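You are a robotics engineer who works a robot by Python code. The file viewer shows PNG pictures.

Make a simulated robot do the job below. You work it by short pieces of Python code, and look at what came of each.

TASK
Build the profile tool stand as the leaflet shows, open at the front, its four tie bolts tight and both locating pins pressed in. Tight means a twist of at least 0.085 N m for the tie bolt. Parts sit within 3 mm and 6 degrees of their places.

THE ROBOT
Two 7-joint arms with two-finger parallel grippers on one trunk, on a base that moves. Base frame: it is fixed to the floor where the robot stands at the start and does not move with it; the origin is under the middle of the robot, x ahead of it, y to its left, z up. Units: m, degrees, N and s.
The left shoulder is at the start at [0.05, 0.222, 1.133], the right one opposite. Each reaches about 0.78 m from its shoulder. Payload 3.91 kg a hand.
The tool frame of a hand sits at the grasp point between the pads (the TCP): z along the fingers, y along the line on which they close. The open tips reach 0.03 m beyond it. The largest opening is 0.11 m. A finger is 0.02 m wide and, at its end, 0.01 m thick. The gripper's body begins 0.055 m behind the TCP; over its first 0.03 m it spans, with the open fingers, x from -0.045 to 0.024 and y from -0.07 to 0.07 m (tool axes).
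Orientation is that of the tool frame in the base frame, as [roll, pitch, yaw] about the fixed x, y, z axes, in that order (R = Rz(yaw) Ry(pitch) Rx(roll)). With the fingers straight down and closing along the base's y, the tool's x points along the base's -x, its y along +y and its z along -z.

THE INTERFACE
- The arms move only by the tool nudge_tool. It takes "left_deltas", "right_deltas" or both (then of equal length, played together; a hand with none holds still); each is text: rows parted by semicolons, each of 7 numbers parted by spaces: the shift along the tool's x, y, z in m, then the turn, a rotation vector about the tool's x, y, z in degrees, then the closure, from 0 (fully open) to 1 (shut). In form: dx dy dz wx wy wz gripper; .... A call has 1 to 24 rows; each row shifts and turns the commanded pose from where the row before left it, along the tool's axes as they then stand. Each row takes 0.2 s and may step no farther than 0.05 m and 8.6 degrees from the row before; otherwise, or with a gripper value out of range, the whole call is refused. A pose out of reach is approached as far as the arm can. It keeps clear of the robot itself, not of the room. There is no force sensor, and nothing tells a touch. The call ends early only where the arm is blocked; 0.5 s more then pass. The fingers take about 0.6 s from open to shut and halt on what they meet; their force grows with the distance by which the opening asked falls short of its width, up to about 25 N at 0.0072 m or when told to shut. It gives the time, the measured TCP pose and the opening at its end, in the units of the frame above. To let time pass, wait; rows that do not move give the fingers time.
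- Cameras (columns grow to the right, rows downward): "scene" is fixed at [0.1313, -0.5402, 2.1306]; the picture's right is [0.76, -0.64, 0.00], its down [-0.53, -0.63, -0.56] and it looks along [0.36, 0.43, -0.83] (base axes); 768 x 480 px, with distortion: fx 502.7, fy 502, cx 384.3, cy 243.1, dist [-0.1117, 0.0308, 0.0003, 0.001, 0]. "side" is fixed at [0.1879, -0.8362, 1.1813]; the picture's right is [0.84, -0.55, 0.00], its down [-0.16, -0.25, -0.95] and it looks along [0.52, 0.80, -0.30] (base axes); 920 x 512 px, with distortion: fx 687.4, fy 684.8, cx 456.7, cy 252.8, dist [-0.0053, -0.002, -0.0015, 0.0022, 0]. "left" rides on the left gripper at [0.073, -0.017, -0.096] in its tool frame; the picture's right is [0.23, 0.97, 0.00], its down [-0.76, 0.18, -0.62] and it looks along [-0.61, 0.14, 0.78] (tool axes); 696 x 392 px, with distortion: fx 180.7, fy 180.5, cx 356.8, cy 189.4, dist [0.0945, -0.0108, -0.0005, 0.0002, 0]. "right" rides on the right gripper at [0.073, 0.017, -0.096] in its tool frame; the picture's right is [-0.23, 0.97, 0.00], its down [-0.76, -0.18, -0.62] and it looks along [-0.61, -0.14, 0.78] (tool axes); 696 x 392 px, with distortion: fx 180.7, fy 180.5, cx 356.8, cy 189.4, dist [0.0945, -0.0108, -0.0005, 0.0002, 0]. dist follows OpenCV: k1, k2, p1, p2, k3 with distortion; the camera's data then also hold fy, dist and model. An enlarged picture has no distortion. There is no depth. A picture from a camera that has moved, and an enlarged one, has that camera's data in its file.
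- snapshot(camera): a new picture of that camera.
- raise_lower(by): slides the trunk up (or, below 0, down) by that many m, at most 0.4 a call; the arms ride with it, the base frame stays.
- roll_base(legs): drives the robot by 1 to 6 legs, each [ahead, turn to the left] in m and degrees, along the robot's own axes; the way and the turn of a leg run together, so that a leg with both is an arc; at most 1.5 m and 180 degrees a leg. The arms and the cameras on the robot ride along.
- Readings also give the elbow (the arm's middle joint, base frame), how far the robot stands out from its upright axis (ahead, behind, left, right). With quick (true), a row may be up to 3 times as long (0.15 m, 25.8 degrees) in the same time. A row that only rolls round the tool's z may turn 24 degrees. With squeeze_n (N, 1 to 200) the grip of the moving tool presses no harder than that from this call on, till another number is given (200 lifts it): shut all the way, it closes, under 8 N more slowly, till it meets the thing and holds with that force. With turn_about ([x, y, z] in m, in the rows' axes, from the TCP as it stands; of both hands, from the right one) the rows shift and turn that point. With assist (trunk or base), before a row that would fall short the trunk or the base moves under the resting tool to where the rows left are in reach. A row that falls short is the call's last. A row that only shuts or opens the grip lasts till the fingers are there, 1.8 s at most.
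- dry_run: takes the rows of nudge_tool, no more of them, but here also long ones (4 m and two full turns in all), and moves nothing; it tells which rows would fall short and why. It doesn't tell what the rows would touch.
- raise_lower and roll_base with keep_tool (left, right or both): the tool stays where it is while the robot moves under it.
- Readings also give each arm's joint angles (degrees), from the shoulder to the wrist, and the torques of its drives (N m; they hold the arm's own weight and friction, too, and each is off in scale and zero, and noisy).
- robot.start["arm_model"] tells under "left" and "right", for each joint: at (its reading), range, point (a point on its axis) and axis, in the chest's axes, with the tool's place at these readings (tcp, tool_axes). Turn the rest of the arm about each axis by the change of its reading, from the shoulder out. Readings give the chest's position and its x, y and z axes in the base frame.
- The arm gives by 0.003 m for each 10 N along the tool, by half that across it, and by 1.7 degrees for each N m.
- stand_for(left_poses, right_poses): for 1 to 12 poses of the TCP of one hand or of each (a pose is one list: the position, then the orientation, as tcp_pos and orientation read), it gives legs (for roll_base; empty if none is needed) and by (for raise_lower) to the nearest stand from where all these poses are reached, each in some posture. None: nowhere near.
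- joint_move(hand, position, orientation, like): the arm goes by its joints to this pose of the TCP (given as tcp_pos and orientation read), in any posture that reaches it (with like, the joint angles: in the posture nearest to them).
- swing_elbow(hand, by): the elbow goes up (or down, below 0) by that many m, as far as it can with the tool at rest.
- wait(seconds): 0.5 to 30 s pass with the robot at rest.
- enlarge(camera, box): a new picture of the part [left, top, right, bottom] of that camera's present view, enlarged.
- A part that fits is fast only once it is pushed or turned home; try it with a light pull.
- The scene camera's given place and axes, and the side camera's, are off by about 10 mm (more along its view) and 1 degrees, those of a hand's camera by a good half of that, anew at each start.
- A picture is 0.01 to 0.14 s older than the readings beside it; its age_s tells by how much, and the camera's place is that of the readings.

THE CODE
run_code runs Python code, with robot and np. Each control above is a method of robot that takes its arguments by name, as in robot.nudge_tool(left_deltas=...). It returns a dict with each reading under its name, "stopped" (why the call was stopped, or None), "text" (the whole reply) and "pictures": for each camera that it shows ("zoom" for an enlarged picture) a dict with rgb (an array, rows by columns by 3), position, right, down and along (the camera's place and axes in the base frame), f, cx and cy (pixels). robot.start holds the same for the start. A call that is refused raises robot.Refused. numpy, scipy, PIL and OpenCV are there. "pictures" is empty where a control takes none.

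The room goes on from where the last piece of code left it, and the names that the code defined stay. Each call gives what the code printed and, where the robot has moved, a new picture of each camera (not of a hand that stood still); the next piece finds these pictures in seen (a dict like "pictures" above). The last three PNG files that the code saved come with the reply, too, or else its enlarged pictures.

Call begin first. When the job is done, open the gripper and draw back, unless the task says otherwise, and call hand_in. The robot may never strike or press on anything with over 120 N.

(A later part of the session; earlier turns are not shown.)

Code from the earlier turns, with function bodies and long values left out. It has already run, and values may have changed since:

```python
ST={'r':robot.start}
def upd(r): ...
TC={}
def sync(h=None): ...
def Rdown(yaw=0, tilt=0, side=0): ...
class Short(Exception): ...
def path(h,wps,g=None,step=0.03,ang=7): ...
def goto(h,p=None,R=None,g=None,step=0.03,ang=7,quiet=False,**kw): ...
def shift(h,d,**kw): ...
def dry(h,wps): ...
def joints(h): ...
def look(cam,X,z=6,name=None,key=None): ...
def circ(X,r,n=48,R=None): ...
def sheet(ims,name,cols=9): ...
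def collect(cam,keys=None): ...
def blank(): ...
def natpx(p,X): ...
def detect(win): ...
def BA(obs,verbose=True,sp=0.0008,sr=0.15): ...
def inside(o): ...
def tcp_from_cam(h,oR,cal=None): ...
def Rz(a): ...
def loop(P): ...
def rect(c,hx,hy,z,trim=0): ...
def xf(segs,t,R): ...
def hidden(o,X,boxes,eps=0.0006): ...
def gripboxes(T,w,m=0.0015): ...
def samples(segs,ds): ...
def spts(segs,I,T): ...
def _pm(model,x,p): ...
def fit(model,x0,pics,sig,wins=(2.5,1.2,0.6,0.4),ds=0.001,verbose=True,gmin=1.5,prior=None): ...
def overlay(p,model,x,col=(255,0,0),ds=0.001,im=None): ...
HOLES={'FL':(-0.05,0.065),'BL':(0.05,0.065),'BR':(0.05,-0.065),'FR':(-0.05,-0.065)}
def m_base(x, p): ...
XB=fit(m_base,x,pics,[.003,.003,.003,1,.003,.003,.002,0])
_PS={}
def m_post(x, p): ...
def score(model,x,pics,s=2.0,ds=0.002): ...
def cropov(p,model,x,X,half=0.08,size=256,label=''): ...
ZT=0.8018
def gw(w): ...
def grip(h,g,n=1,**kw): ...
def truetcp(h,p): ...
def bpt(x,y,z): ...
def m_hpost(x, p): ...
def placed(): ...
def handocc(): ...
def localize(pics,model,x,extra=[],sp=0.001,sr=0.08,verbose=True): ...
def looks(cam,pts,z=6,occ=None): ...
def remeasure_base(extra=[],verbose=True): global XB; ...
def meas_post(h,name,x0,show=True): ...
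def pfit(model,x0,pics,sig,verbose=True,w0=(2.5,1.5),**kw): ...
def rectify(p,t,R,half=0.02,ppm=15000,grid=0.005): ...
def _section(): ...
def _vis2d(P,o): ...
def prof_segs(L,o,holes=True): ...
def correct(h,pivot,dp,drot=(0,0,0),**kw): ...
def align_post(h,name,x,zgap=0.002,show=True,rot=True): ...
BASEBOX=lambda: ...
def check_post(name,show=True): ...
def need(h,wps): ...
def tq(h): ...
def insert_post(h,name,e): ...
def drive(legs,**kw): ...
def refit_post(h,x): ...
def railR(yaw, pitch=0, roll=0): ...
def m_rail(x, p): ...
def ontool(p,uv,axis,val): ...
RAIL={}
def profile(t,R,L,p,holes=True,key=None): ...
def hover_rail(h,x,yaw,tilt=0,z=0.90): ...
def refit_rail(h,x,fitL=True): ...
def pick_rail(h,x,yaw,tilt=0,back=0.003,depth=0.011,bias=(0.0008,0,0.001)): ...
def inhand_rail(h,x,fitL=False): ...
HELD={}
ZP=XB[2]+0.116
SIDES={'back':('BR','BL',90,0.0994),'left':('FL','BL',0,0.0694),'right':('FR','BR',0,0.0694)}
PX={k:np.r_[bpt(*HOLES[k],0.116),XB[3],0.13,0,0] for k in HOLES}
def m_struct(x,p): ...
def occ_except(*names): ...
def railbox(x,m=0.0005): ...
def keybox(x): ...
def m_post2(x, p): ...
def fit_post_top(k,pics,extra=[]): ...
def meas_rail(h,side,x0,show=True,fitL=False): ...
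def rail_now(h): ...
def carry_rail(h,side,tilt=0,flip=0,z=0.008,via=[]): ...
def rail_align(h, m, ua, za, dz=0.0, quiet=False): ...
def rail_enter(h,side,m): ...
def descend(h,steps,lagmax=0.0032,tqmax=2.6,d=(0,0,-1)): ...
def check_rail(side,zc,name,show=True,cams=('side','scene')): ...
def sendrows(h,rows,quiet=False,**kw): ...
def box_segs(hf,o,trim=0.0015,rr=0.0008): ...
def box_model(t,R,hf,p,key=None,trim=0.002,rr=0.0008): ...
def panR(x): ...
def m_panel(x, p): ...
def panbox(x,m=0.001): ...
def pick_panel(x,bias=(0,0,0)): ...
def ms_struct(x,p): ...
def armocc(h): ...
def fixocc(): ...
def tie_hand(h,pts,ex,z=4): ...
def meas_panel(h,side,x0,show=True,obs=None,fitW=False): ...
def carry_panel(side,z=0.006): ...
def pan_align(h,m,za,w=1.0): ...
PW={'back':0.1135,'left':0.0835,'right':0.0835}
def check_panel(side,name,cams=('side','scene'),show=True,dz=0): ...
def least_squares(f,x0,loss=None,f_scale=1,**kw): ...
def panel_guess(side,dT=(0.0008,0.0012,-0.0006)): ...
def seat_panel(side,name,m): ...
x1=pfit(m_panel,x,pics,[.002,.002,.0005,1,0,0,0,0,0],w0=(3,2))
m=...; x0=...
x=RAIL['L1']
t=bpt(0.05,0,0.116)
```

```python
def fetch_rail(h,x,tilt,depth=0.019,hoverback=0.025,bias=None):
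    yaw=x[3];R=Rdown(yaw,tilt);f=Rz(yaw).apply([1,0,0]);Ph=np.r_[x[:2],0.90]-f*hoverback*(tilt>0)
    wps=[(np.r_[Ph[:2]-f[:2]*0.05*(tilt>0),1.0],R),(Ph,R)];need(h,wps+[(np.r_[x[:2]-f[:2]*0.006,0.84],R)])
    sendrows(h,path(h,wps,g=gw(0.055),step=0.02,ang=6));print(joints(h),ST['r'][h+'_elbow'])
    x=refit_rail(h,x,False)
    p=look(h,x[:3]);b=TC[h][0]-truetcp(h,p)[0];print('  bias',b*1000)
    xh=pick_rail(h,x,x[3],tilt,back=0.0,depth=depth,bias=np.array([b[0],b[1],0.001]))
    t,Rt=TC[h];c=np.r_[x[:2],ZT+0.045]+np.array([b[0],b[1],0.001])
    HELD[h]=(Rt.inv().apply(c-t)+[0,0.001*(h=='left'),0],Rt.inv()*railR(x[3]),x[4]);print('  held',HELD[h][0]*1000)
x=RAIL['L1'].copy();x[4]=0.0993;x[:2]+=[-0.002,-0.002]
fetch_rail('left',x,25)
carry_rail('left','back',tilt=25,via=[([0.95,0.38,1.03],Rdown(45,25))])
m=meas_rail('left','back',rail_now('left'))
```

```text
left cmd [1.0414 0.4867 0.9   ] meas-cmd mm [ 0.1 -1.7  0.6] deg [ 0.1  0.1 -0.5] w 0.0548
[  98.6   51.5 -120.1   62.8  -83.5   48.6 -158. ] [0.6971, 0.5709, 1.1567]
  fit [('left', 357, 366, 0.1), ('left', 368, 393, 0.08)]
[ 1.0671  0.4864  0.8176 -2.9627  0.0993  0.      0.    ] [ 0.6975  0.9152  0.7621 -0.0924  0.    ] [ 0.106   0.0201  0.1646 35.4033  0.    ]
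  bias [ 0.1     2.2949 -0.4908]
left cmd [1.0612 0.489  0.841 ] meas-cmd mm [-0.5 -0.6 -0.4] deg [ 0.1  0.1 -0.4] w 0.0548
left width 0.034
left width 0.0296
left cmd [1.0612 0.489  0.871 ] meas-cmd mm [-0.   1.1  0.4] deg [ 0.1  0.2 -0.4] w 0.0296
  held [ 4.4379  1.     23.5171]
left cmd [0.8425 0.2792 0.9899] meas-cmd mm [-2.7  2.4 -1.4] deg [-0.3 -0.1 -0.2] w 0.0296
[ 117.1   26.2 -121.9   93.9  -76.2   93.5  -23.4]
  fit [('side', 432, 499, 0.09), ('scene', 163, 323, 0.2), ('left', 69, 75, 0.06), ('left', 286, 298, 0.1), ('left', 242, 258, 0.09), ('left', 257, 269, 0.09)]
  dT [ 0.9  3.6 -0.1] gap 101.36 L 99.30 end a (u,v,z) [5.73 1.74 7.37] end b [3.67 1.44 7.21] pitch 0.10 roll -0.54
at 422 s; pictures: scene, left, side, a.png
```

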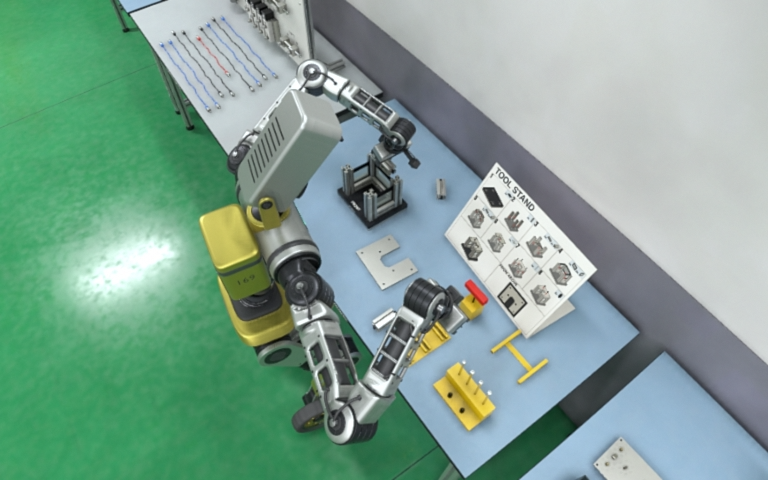

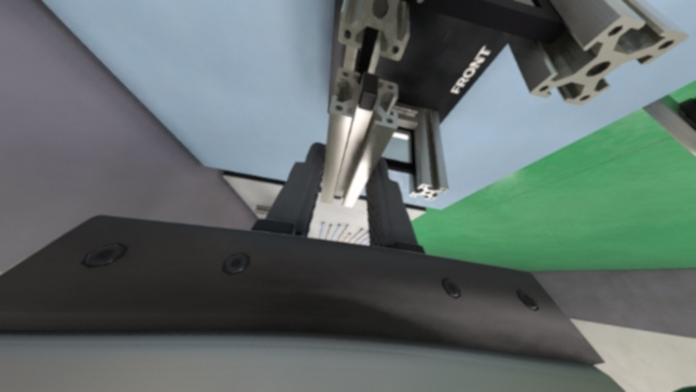

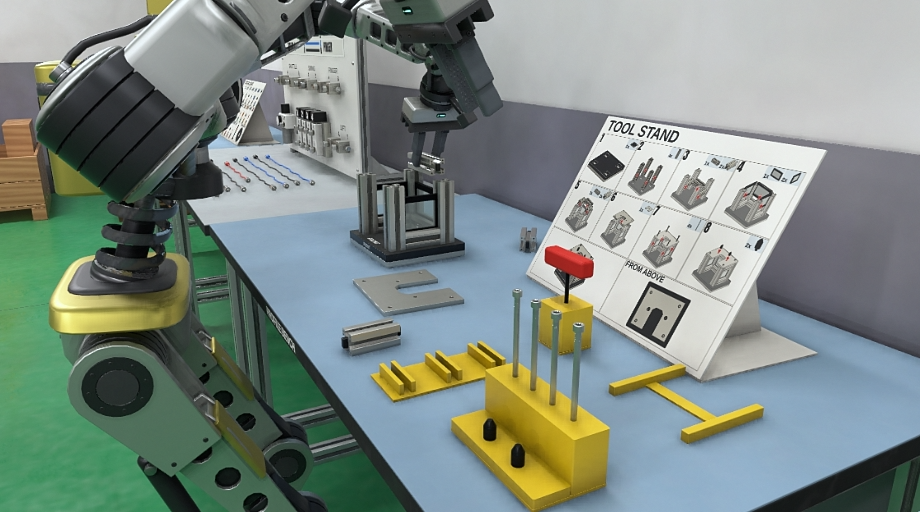

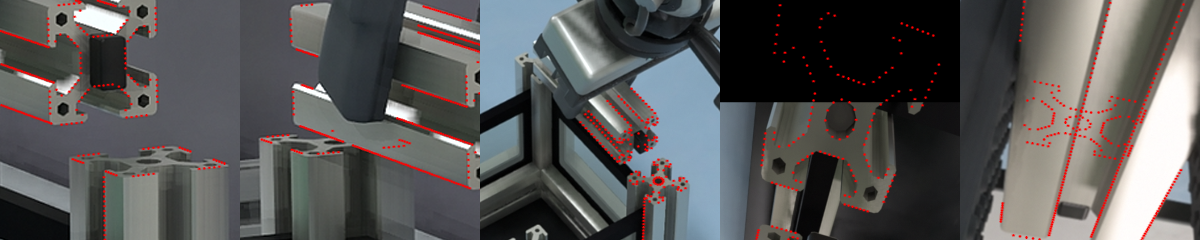

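```python
def realign_rail(h,side,m,z=0.004):
    Pt=rail_align(h,m,0.0005,z,0);x0=np.array(m['x']);x0[:3]=Pt+m['u']*x0[4]/2+[0,0,0.015];x0[5:]=0
    return meas_rail(h,side,x0,show=False)
def capgap(m,g):
    d=m['gap']-g
    if d>0: m['M']=m['M']-m['u']*d/2;m['gap']=g
    return m
m=realign_rail('left','back',m)
m=rail_enter('left','back',capgap(m,0.1001))
```

```text
left cmd [0.8442 0.2738 0.9866] meas-cmd mm [-2.1  1.  -1.6] deg [ 0.1 -0.4 -0.3] w 0.0296
  fit [('side', 319, 528, 0.12), ('scene', 112, 328, 0.33), ('left', 68, 76, 0.11), ('left', 288, 331, 0.08), ('left', 306, 337, 0.09), ('left', 257, 289, 0.08)]
  dT [0.7 0.8 1. ] gap 100.37 L 99.30 end a (u,v,z) [-1.82  0.42  3.94] end b [-2.89  0.99  4.5 ] pitch -0.32 roll -0.53
left cmd [0.8453 0.2746 0.9868] meas-cmd mm [-2.2  2.5 -1.4] deg [ 0.1 -0.  -0.3] w 0.0296
[12.73 -0.36  4.79 -2.17 -0.25  0.41  0.09] [12.77 -1.01  4.87 -1.61 -0.36  0.39  0.1 ]
[12.39 -1.18  4.87 -1.53 -0.31  0.45  0.14]
[12.9  -0.06  4.52 -1.36 -0.37  0.34  0.01]
left cmd [0.8454 0.2761 0.9789] meas-cmd mm [-2.6  2.1 -0.9] deg [ 0.2 -0.2 -0.3] w 0.0296
[12.16 -0.57  5.13 -1.73 -0.29  0.46  0.13]
  fit [('side', 324, 513, 0.12), ('scene', 144, 322, 0.26), ('left', 16, 54, 0.31), ('left', 230, 294, 0.06), ('left', 254, 363, 0.07), ('left', 206, 245, 0.05)]
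  dT [ 0.7 -0.9  2.2] gap 102.37 L 99.30 end a (u,v,z) [ 0.16 -0.15 -4.13] end b [-2.92 -0.12 -3.33] pitch -0.46 roll 0.52
at 428 s; pictures: scene, left, side, a.png
```

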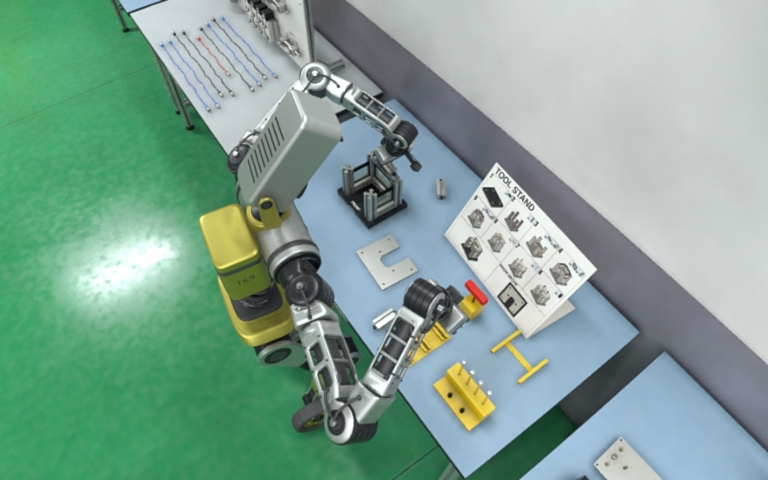

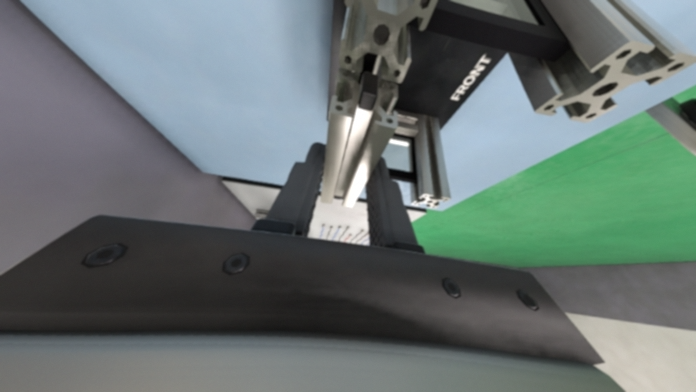

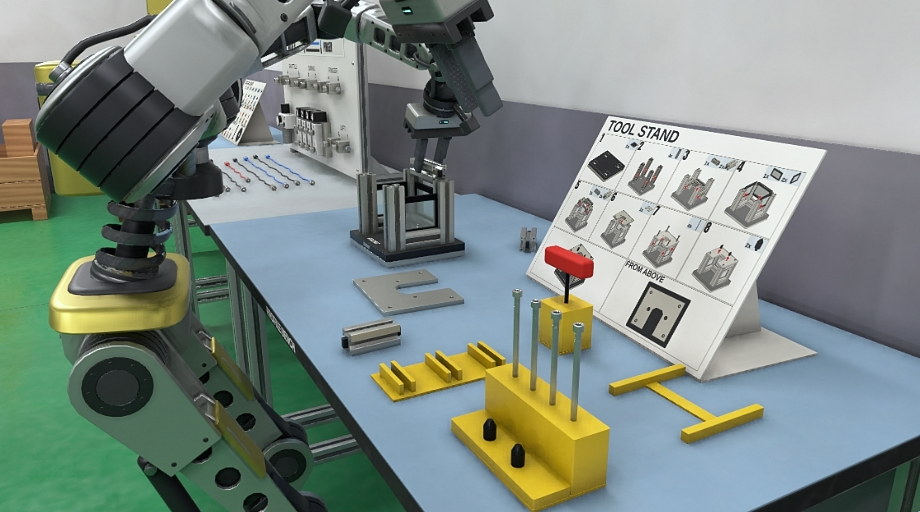

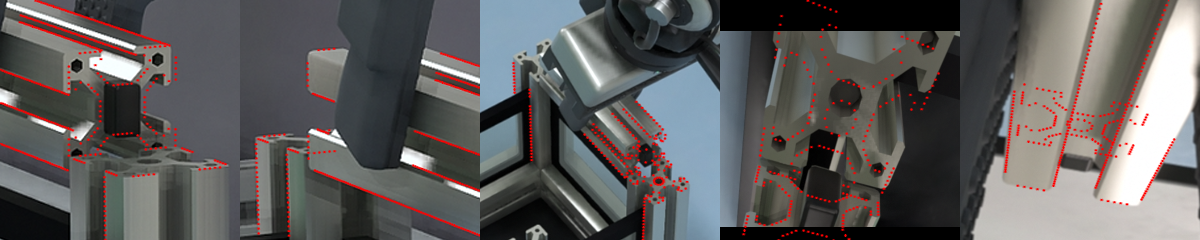

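```python
def seat_upper(h,side,name,m):
    d0=-m['E'][:,2].mean()/1000;z0=TC[h][0][2]
    ok=descend(h,[0.003]*3+[(0.021-d0-0.009)/2]*2+[0.002]*4+[0.0015]*4)
    dep=d0+z0-TC[h][0][2];print('depth cmd',dep)
    x=check_rail(side,0.101,name,show=False)
    if dep<0.030: look('side',m['M'],6,'b.png');raise Short('not down')
    shift(h,[0,0,0.0015],step=0.001);grip(h,gw(0.034));grip(h,gw(0.046));shift(h,[0,0,0.08],step=0.015)
    x=check_rail(side,0.101,name,show=False);look('side',bpt(0,0,0.085),6,'b.png')
seat_upper('left','back','rb2',m)
```

```text
BLOCKED 3:0.6/0.6 6:0.3/0.5 9:0.3/0.8 13:0.5/0.6 17:-0.9/0.6 19:-0.6/0.4 21:0.1/0.5 23:-0.4/0.6 25:-1.4/0.3 27:1.4/0.4 28:1.9/2.1 30:2.7/3.0 [-2.2739  0.6884 -1.3196  1.2467  0.3367 -0.5892  0.0171]
depth cmd 0.03350000000000042
  fit [('side', 263, 376, 0.1), ('scene', 133, 231, 0.25)]
 rail rb2 [-0.51 -1.34 -0.27] [ 0.44  0.   -0.51  0.12]
left cmd [0.8454 0.2761 0.9506] meas-cmd mm [-2.9  0.1  0.7] deg [ 0.2 -0.4 -0.2] w 0.0296
left width 0.0335
left width 0.0456
left cmd [0.8454 0.2761 1.0306] meas-cmd mm [-2.8  2.6 -1.3] deg [-0.2 -0.1 -0.2] w 0.0456
  fit [('side', 411, 588, 0.12), ('scene', 213, 610, 0.43)]
 rail rb2 [ 0.02  0.27 -0.25] [ 0.08  0.   -0.26  0.01]
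at 441 s; pictures: scene, left, side, b.png
```

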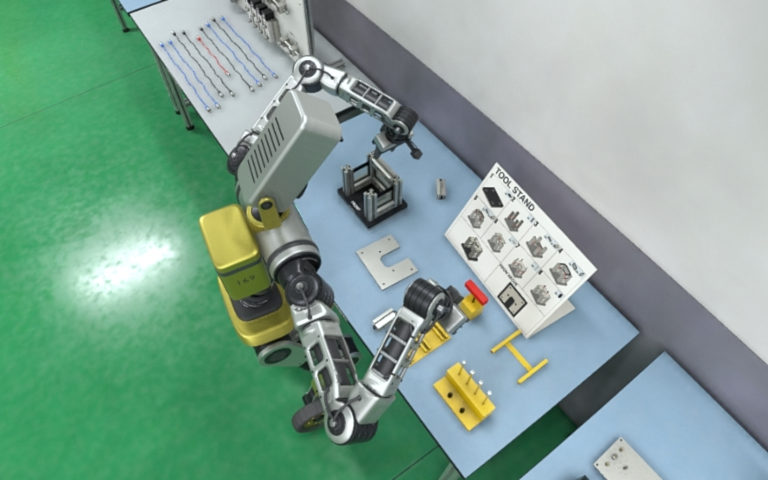

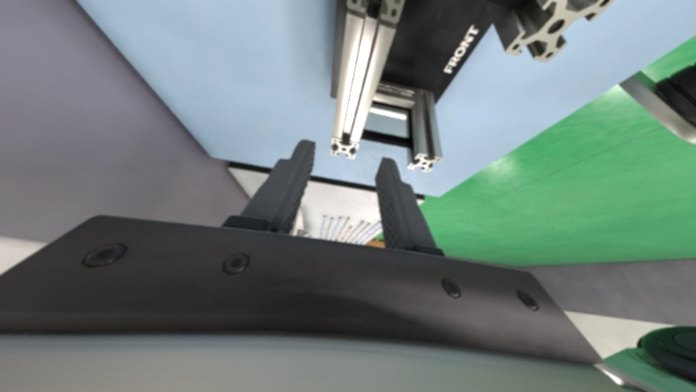

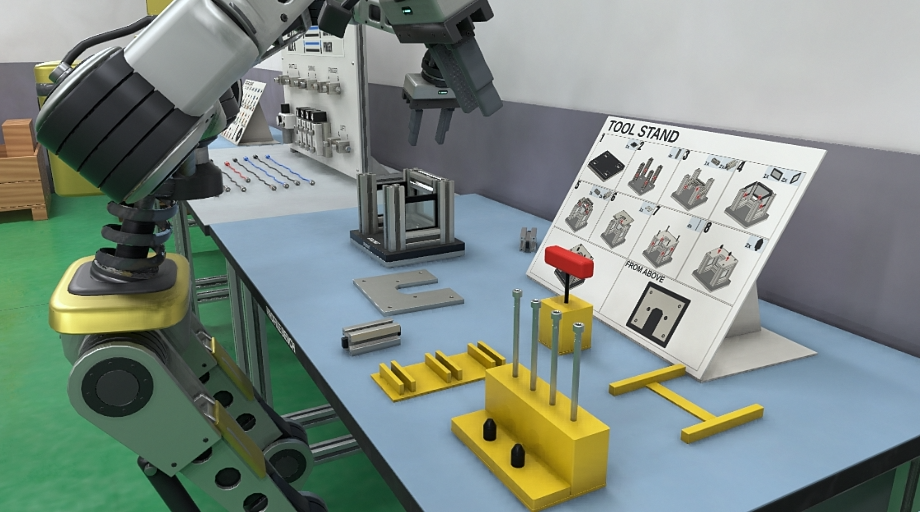

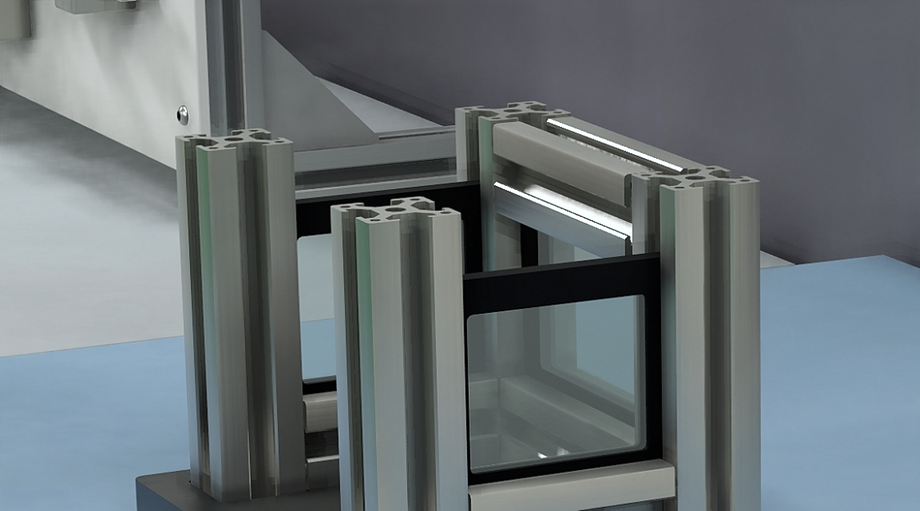

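```python
goto('left',[0.85,0.33,1.11],Rdown(48.8,5))
r=upd(robot.raise_lower(by=round(1.07-ST['r']['chest position'][2],3)));sync();print(r['stopped'],r['chest position'])
drive([[0.015,0]])
x=RAIL['S3']
for th in (0,8): print(th,dry('left',[(np.r_[x[:2]-[0.05,0],1.0],Rdown(x[3],th)),(np.r_[x[:2],0.92],None),(np.r_[x[:2],0.84],None)]))
blank()
```

```text
left cmd [0.85 0.33 1.11] meas-cmd mm [-1.5  2.4 -1.3] deg [-0.4 -0.2 -0.3] w 0.0456
None [0.3526, 0.1909, 1.0709]
stopped in leg 1: the robot was blocked (the scanner: something stands in the base's way); the commanded pose is now the measured one [0.3509, 0.1914, -13.2] [0.3526, 0.1909, 1.0709]
0 left hand would fall short: row 3, 4 (row 3: the arm is stretched; short by 0.012 m and 0.0 degrees; no clear posture reaches the last pose from here; it does with the base 0.1 m ahead and 0.0 to the left; it does with the tool turned by [-20.0, -23.0, 0.0] degrees about the base axes; with assist the robot looks for a place from which the rows are in reach)
8 every row is in reach
at 446 s; pictures: scene, right, left, side, a.png
```

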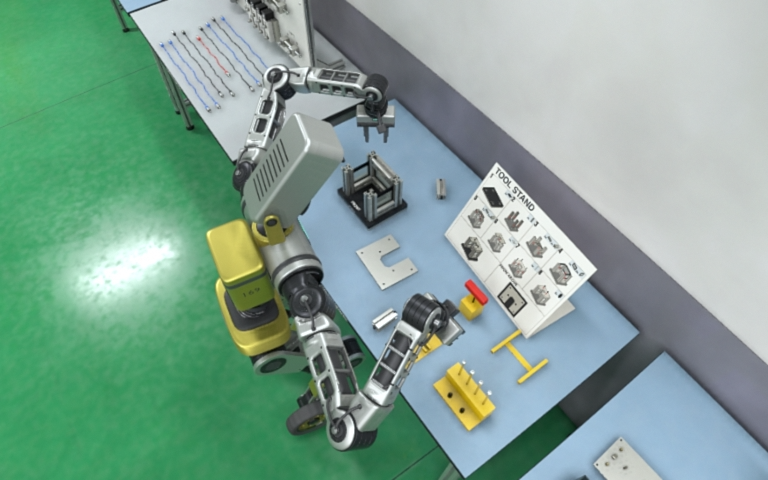

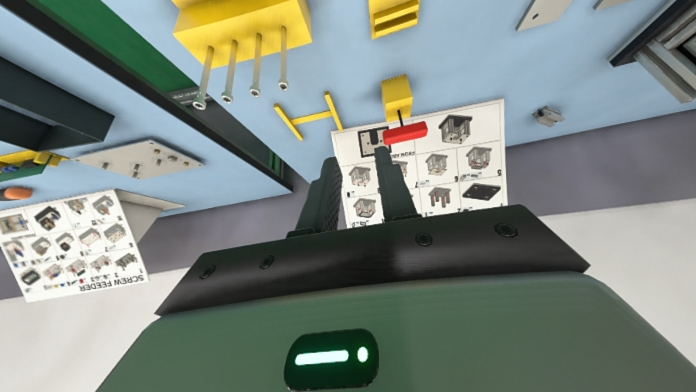

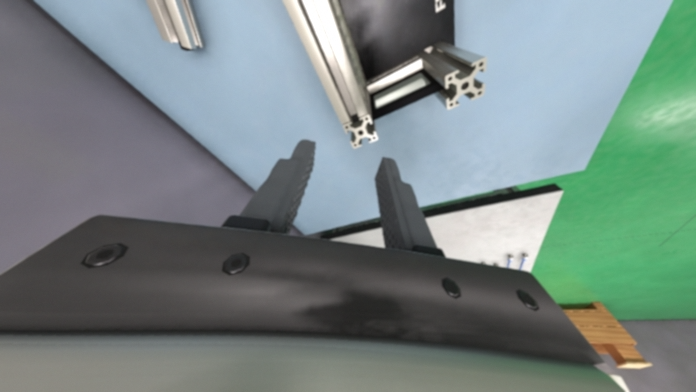

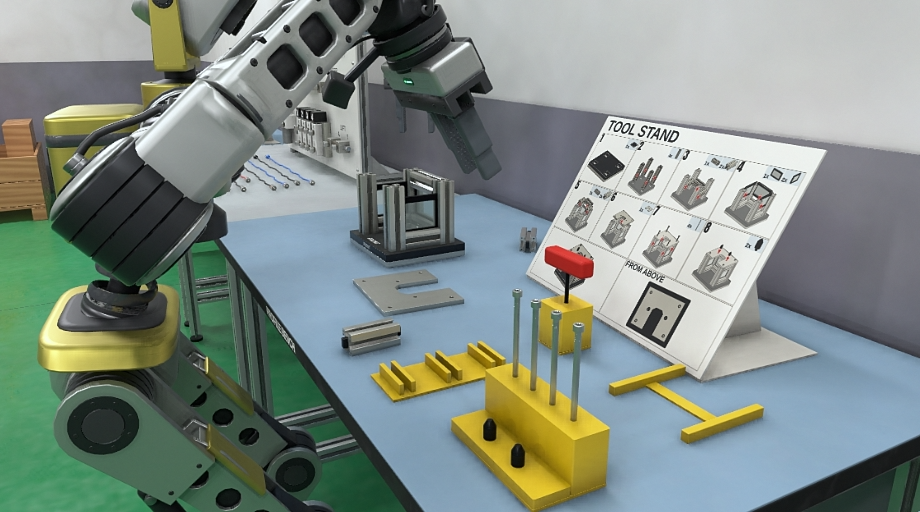

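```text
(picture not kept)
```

```python
x=RAIL['S3'].copy();x[4]=0.0694;R=Rdown(x[3],12)
wps=[(np.r_[x[:2]-[0.04,-0.02],1.02],R),(np.r_[x[:2]-[0.012,0.004],0.95],R),(np.r_[x[:2]-[0.008,0.006],0.89],R)]
need('left',wps+[(np.r_[x[:2]-[0.002,0.003],0.84],R)])
sendrows('left',path('left',wps,g=gw(0.055),step=0.015,ang=5));print(joints('left'),ST['r']['left_elbow'],ST['r']['chest position'])
x=refit_rail('left',x,False)
look('side',[0.9,0.2,0.95],2.5,'b.png')
```

```text
left cmd [0.994  0.1671 0.89  ] meas-cmd mm [-1.2 -0.6 -0.9] deg [-0.   0.1 -0.1] w 0.0543
[  96.2   -0.5 -112.6   28.9  -79.    84.7  -89.9] [0.7344, 0.3098, 1.0955] [0.3526, 0.1909, 1.0709]
  fit [('left', 240, 256, 0.06), ('left', 297, 337, 0.06)]
[ 0.9987  0.1718  0.8164 48.8321  0.0694  0.      0.    ] [-3.2408 -1.2878 -0.3636  0.0153  0.    ] [ 0.0555  0.0739  0.1884 55.7412  0.    ]
at 451 s; pictures: scene, left, side, a.png, b.png
```

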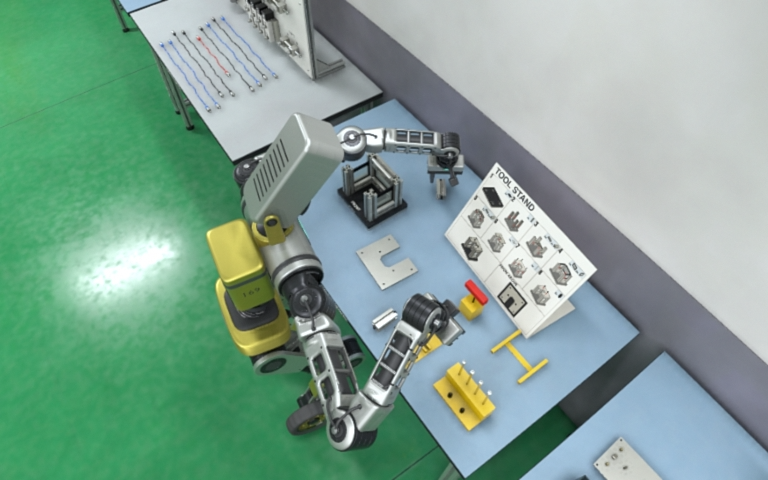

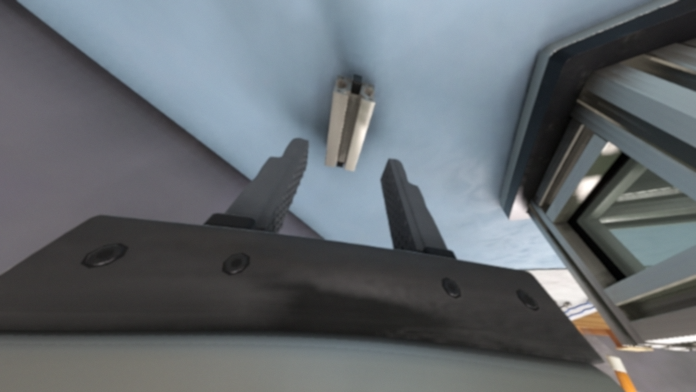

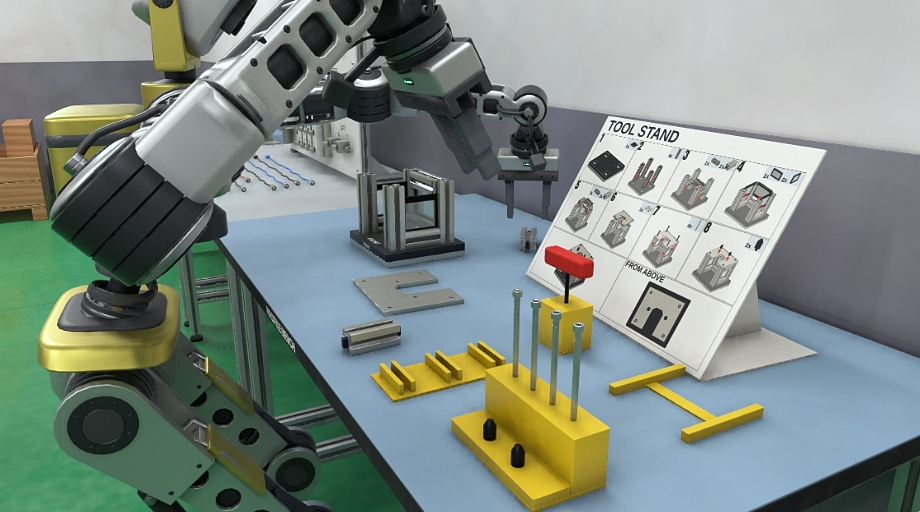

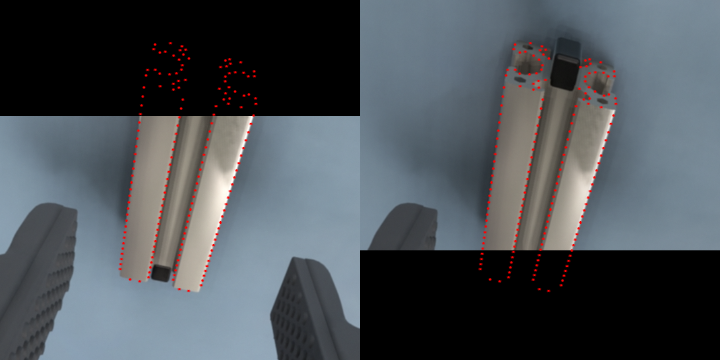

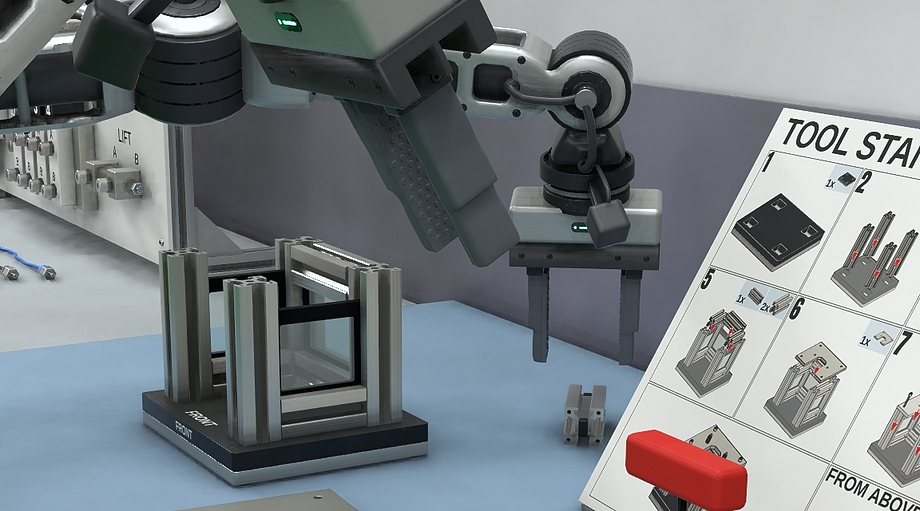

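```python
h='left';p=look(h,x[:3]);b=TC[h][0]-truetcp(h,p)[0];print('  bias',b*1000)
xh=pick_rail(h,x,x[3],12,back=0.0,depth=0.016,bias=np.array([b[0],b[1],0.001]));print(ST['r']['left_elbow'])
t,Rt=TC[h];c=np.r_[x[:2],ZT+0.045]+np.array([b[0],b[1],0.001])
HELD[h]=(Rt.inv().apply(c-t)+[0,0.001,0],Rt.inv()*railR(x[3]),x[4]);print('  held',HELD[h][0]*1000)
wps=[([0.975,0.19,0.95],None),([0.95,0.25,1.02],None)];need(h,wps);sendrows(h,path(h,wps,step=0.015))
r=upd(robot.raise_lower(by=0.065));sync();print(r['stopped'],r['chest position'])
carry_rail('left','left',tilt=12)
m=meas_rail('left','left',rail_now('left'))
```

```text
bias [ 1.9762  0.5417 -0.0094]
left cmd [0.9988 0.1701 0.8461] meas-cmd mm [-1.5 -0.6 -0.4] deg [-0.2  0.1 -0.1] w 0.0543
left width 0.0338
left width 0.0293
left cmd [0.9988 0.1701 0.8761] meas-cmd mm [-0.4 -1.2  0.5] deg [-0.2  0.1 -0.1] w 0.0293
[0.7359, 0.3021, 1.0842]
  held [ 3.046   1.     28.3302]
left cmd [0.95 0.25 1.02] meas-cmd mm [-1.4 -0.6 -0.6] deg [-0.1 -0.1 -0.1] w 0.0293
None [0.3536, 0.1907, 1.1353]
left cmd [0.7942 0.3531 0.9951] meas-cmd mm [-0.7 -0.9 -0.5] deg [-0.1 -0.2 -0.1] w 0.0293
[ 121.7   63.8 -116.7  124.7  -89.    79.3 -112.6]
  fit [('side', 291, 360, 0.11), ('scene', 131, 306, 0.3), ('left', 76, 91, 0.1), ('left', 189, 233, 0.07), ('left', 248, 289, 0.09), ('left', 171, 211, 0.06)]
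  dT [ 2.5  1.2 -0.3] gap 69.91 L 69.40 end a (u,v,z) [ 1.02 -0.71  6.18] end b [ 0.49 -2.28  6.74] pitch -0.46 roll -0.59
at 464 s; pictures: scene, right, left, side, a.png
```

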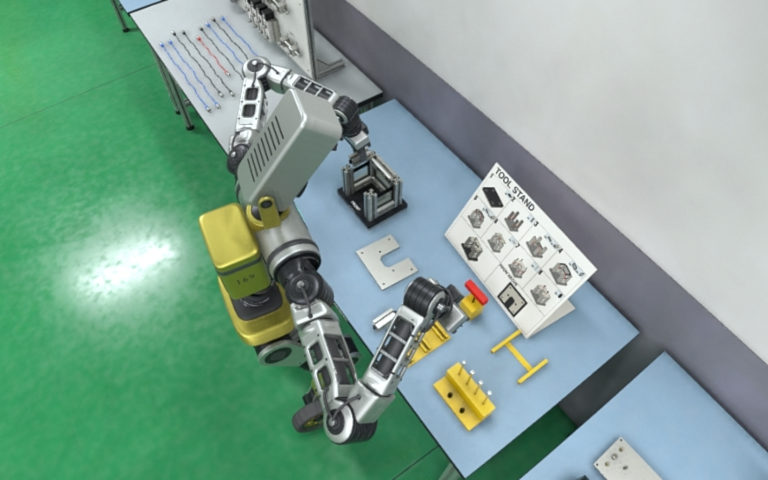

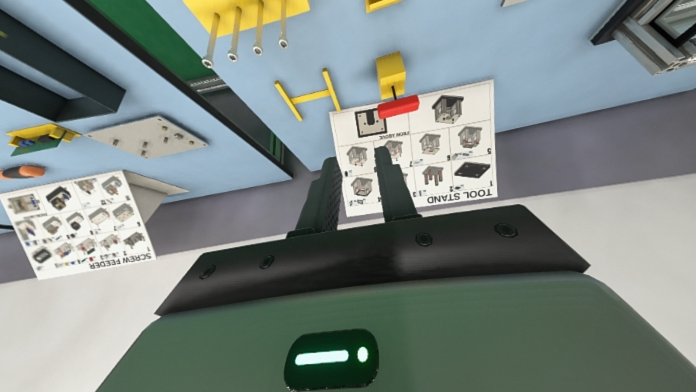

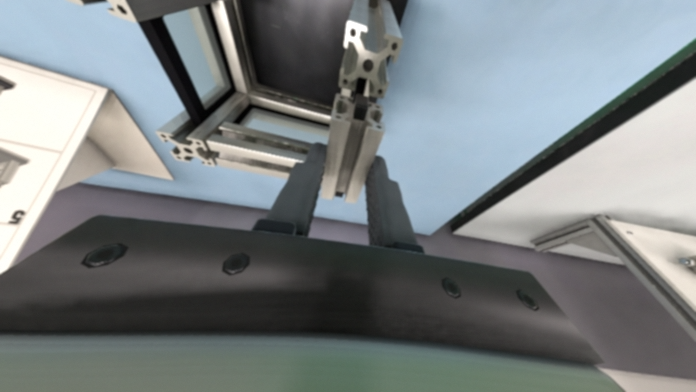

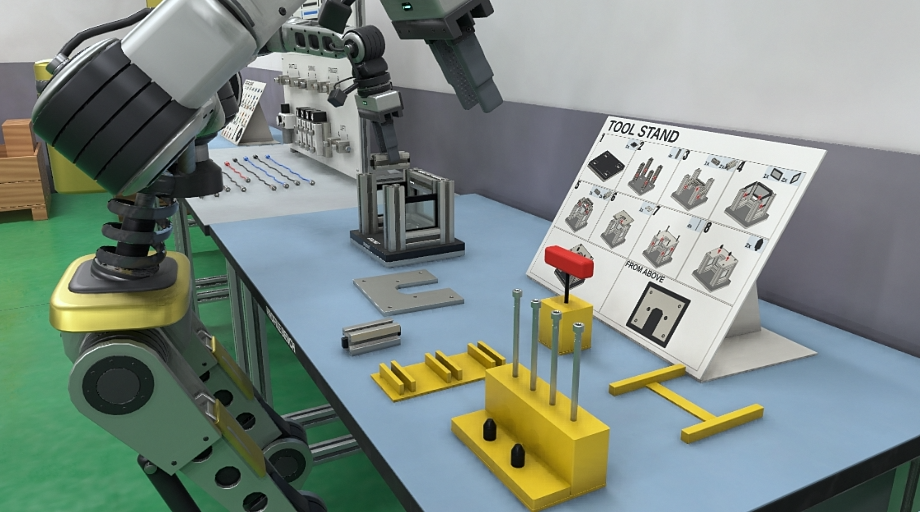

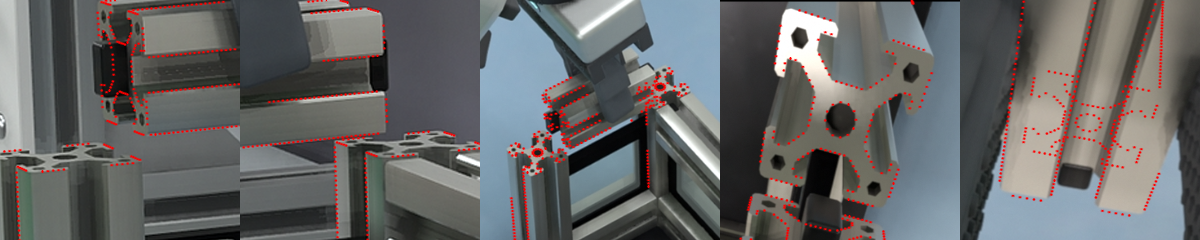

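```python
def pr(m): print({k:np.round((v[:2]-bpt(*HOLES[k],0)[:2])*1000,2) for k,v in m['P'].items()},'rail yaw',m['x'][3]-XB[3])
pr(m);m=realign_rail('left','left',m);pr(m)
remeasure_base();blank()
```

```text
{'FL': array([-0.09, -0.02]), 'BL': array([-0.04,  2.05])} rail yaw -0.10918718233099955
left cmd [0.7941 0.354  0.9926] meas-cmd mm [-0.5 -0.3  0.8] deg [-0.1  0.1  0.1] w 0.0293
  fit [('side', 291, 361, 0.11), ('scene', 146, 307, 0.26), ('left', 82, 96, 0.09), ('left', 176, 226, 0.07), ('left', 266, 293, 0.08), ('left', 158, 208, 0.07)]
  dT [ 0.6  1.3 -1.6] gap 70.06 L 69.40 end a (u,v,z) [-0.02  0.31  4.64] end b [-0.68  0.34  4.19] pitch 0.37 roll 0.02
{'FL': array([-0.08, -0.01]), 'BL': array([0.13, 2.36])} rail yaw 1.3893837190384923
  fit [('side', 455, 507, 0.09), ('scene', 272, 499, 0.22)]
  base moved [ 0.01 -0.11] -0.05
at 465 s; pictures: scene, side, a.png
```

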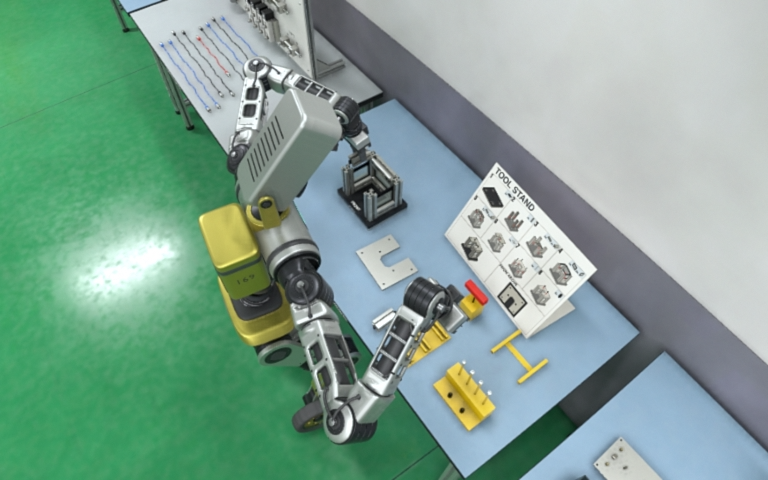

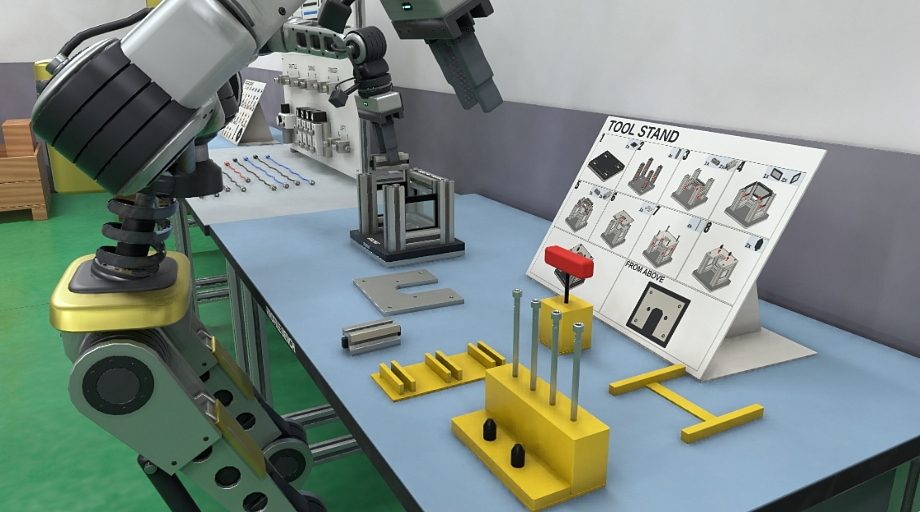

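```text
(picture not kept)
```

```python
m=rail_enter('left','left',m);pr(m)
E=m['E']
if E[:,2].max()<-1.5 and abs(E[:,1]).max()<1.5:
    shift('left',-m['v']*E[:,1].mean()/1000*0.8,step=0.001)
    seat_upper('left','left','rl2',m)
```

```text
left cmd [0.7912 0.3539 0.9928] meas-cmd mm [-1.1  0.3  0.9] deg [-0.3  0.1  0.1] w 0.0293
[ 8.42 -2.9   5.48 -0.51 -0.34 -0.17  0.01] [ 7.44 -3.36  5.14 -0.61 -0.49 -0.21  0.09]
[ 8.36 -3.02  5.19 -0.28 -0.47 -0.09  0.06]
[ 8.06 -3.42  5.21 -0.51 -0.34 -0.17  0.09]
left cmd [0.7941 0.3537 0.9847] meas-cmd mm [-1.4  0.4  1.3] deg [-0.  -0.3  0. ] w 0.0293
[ 8.41 -3.07  5.39 -0.86 -0.29  0.01 -0.03]
  fit [('side', 280, 346, 0.1), ('scene', 159, 302, 0.25), ('left', 82, 101, 0.1), ('left', 153, 189, 0.06), ('left', 243, 281, 0.06), ('left', 125, 163, 0.05)]
  dT [ 1.5 -0.2 -0.7] gap 70.16 L 69.40 end a (u,v,z) [ 0.19  0.03 -3.7 ] end b [-0.58 -0.04 -3.19] pitch -0.42 roll -0.03
{'FL': array([-0.26,  0.09]), 'BL': array([0.06, 2.34])} rail yaw 1.2358641408014406
left cmd [0.7941 0.3537 0.9847] meas-cmd mm [-1.3  0.4  1.5] deg [-0.  -0.3  0. ] w 0.0293
 BLOCKED 3:-1.0/0.5 6:0.0/0.8 9:-0.1/0.4 13:-1.2/0.9 18:-1.1/0.6 20:0.1/0.4 22:0.7/0.2 24:-1.4/0.3 26:0.9/1.0 27:0.1/0.6 29:1.5/1.1 30:2.8/2.9 [-2.0013 -0.1314 -2.0153  0.3591  0.2359  0.0523  0.0638]
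depth cmd 0.033500000000000085
  fit [('side', 229, 257, 0.09), ('scene', 141, 216, 0.17)]
 rail rl2 [-0.3   0.84 -0.48] [ 1.64  0.   -0.3  -0.04]
left cmd [0.7941 0.3537 0.9561] meas-cmd mm [ 0.2 -1.5  1.9] deg [-0.2 -0.3  0. ] w 0.0293
left width 0.034
left width 0.0458
left cmd [0.7941 0.3537 1.0361] meas-cmd mm [-0.   0.7  0.2] deg [-0.2 -0.2  0. ] w 0.0458
  fit [('side', 357, 403, 0.1), ('scene', 227, 453, 0.23)]
 rail rl2 [-0.15  0.53 -0.36] [1.76 0.   0.12 0.05]
at 483 s; pictures: scene, left, side, a.png, b.png
```

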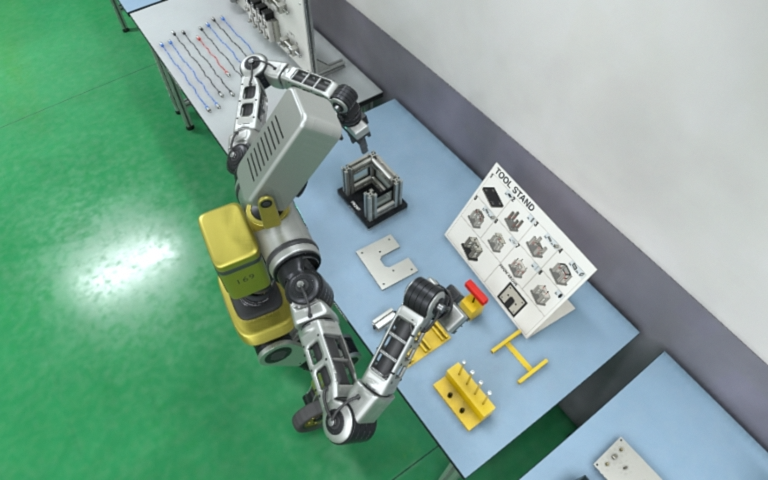

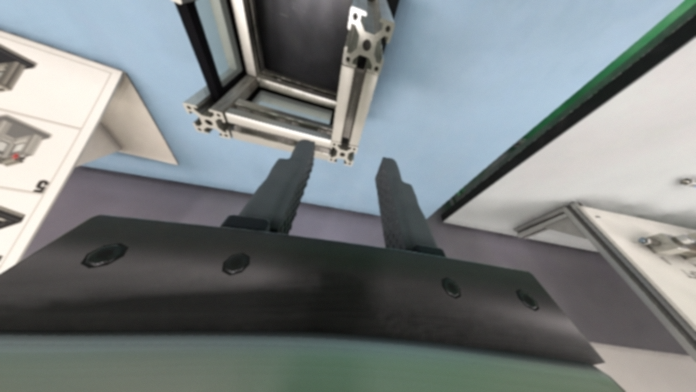

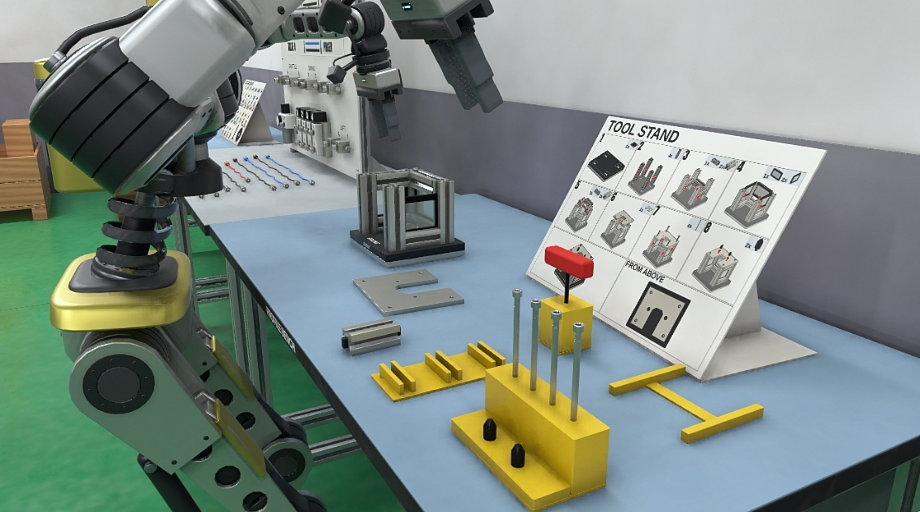

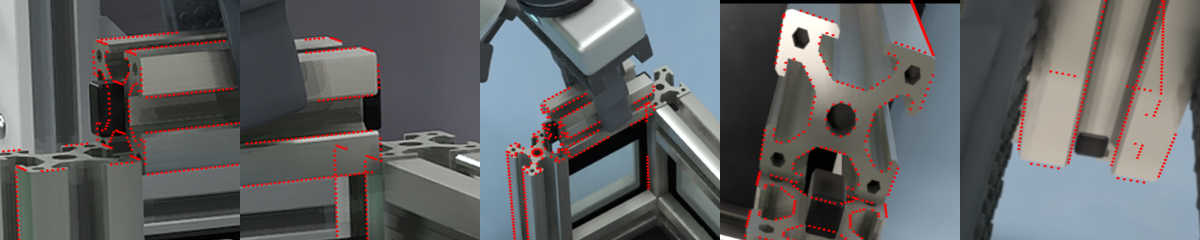

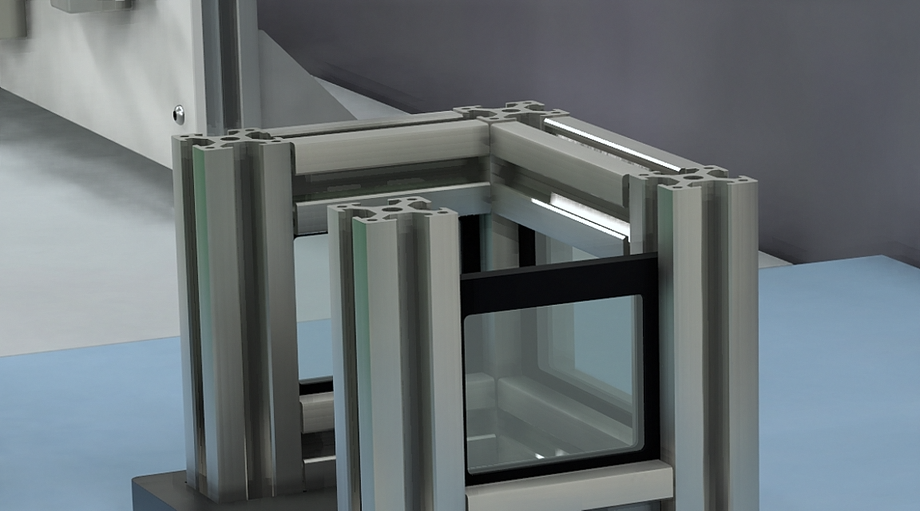

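```python
def meas_rail(h,side,x0,show=True,fitL=False,obs=None):
    a,b,ya,L=SIDES[side];ex=[railbox(x0,0.002),keybox(x0)]
    A,B=bpt(*HOLES[a],0.116),bpt(*HOLES[b],0.116);M=(A+B)/2
    hp,d=tie_hand(h,[A,B,(M+A)/2+[0,0,0.03],(M+B)/2+[0,0,0.03]]+[bpt(*HOLES[k],0.116) for k in HOLES if k not in(a,b)]+[bpt(0,0,0)],ex)
    fp=looks('side',[M+[0,0,-0.005]])+looks('scene',[M]);fp[1]['sg']=2
    op=tie_hand(obs,[A,B,M+[0,0,0.02],bpt(0,0,0.05)],ex)[0][:3] if obs else []
    pics=fp+hp[:4]+op
    def setocc(names,ex):
        for p in pics: p['occ']=occ_except(*names)+ex+(fixocc() if p['cam'] in('side','scene') else [])
    P={}
    for k in(a,b):
        setocc([k],ex);P[k]=pfit(m_post2,np.r_[PX[k][:3],XB[3],bpt(*HOLES[k],0)[:2]],pics,[.0015,.0015,0.0002,0.7,.0004,.0004],verbose=False,w0=(2,1.2))
    setocc([],[])
    x=pfit(m_rail,x0,pics,[.002,.002,.002,1,0.001*fitL,1.5,1],w0=(3,2,1.2))
    u=(P[b][:3]-P[a][:3]);u[2]=0;gap=np.linalg.norm(u)-0.03;u/=np.linalg.norm(u);v=np.array([-u[1],u[0],0]);Mm=(P[a][:3]+P[b][:3])/2;Mm[2]=ZP
    ax=railR(x[3],x[5],x[6]).apply([0,0,1]);up=railR(x[3],x[5],x[6]).apply([1,0,0]);ax=ax*np.sign(ax@u)
    ends=[x[:3]+s*ax*x[4]/2-up*0.015-(Mm+s*u*gap/2) for s in(-1,1)]
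    E=np.array([[e@u,e@v,e[2]] for e in ends])*1000
    print('  dT',np.round(d[3:]*1000,1),'gap %.2f L %.2f'%(gap*1000,x[4]*1000),'end a (u,v,z)',np.round(E[0],2),'end b',np.round(E[1],2),'pitch %.2f roll %.2f'%(x[5],x[6]))
    if show:
        def both(_,p):
            s=[m_rail(x,p)[0]]
            for k in(a,b): _PS.clear();s.append(m_post2(P[k],p)[0])
            return np.concatenate(s),[]
        sheet([cropov(fp[0],both,None,A+u*0.015+[0,0,0.008],0.03,240),cropov(fp[0],both,None,B-u*0.015+[0,0,0.008],0.03,240),cropov(op[1] if op else fp[1],both,None,B if op else M,0.04 if op else 0.08,240),cropov(hp[0],both,None,A,0.025,240),cropov(hp[1],both,None,B,0.03,240)],'a.png',5)
    return dict(x=x,u=u,v=v,M=Mm,gap=gap,E=E,P=P,ax=ax,pics=pics)
PX['BL'][1]+=0.002;PX['BL'][5]=-0.9
drive([[-0.038,0],[0,4.5]])
need('left',[([0.77,0.40,1.03],Rdown(-30,25))]);goto('left',[0.77,0.40,1.03],Rdown(-30,25),g=1.0)
goto('right',[0.58,-0.16,1.05],Rdown(0,0))
x=RAIL['S4'].copy();fetch_rail('right',x,0,depth=0.016)
carry_rail('right','right',via=[([0.70,0.05,1.03],Rdown(-4))])
m=meas_rail('right','right',rail_now('right'),obs='left');pr(m)
```

```text
None [0.3142, 0.2006, -8.7] [0.3163, 0.1991, 1.137]
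left cmd [0.77 0.4  1.03] meas-cmd mm [ 0.1 -0.7 -0.5] deg [-0.2 -0.3  0. ] w 0.0001
right cmd [ 0.58 -0.16  1.05] meas-cmd mm [ 0.  -0.2  0.1] deg [-0.2 -0.   0.2] w 0.0282
Traceback (most recent call last):
  File "code86", line 32, in <module>
    x=RAIL['S4'].copy();fetch_rail('right',x,0,depth=0.016)
                        ~~~~~~~~~~^^^^^^^^^^^^^^^^^^^^^^^^^
  File "code78", line 4, in fetch_rail
    wps=[(np.r_[Ph[:2]-f[:2]*0.05*(tilt>0),1.0],R),(Ph,R)];need(h,wps+[(np.r_[x[:2]-f[:2]*0.006,0.84],R)])
                                                           ~~~~^^^^^^^^^^^^^^^^^^^^^^^^^^^^^^^^^^^^^^^^^^^
  File "code35", line 4, in need
    if 'every row' not in d: raise Short(d)
                             ^^^^^^^^^^^^^^
Short: right hand would fall short: row 2, 3 (row 2: joint 4 at its end (1 is at the shoulder); short by 0.099 m and 0.0 degrees; another posture of the arm reaches the last pose; with assist the robot looks for a place from which the rows are in reach)
at 487 s; pictures: scene, right, left, side
```

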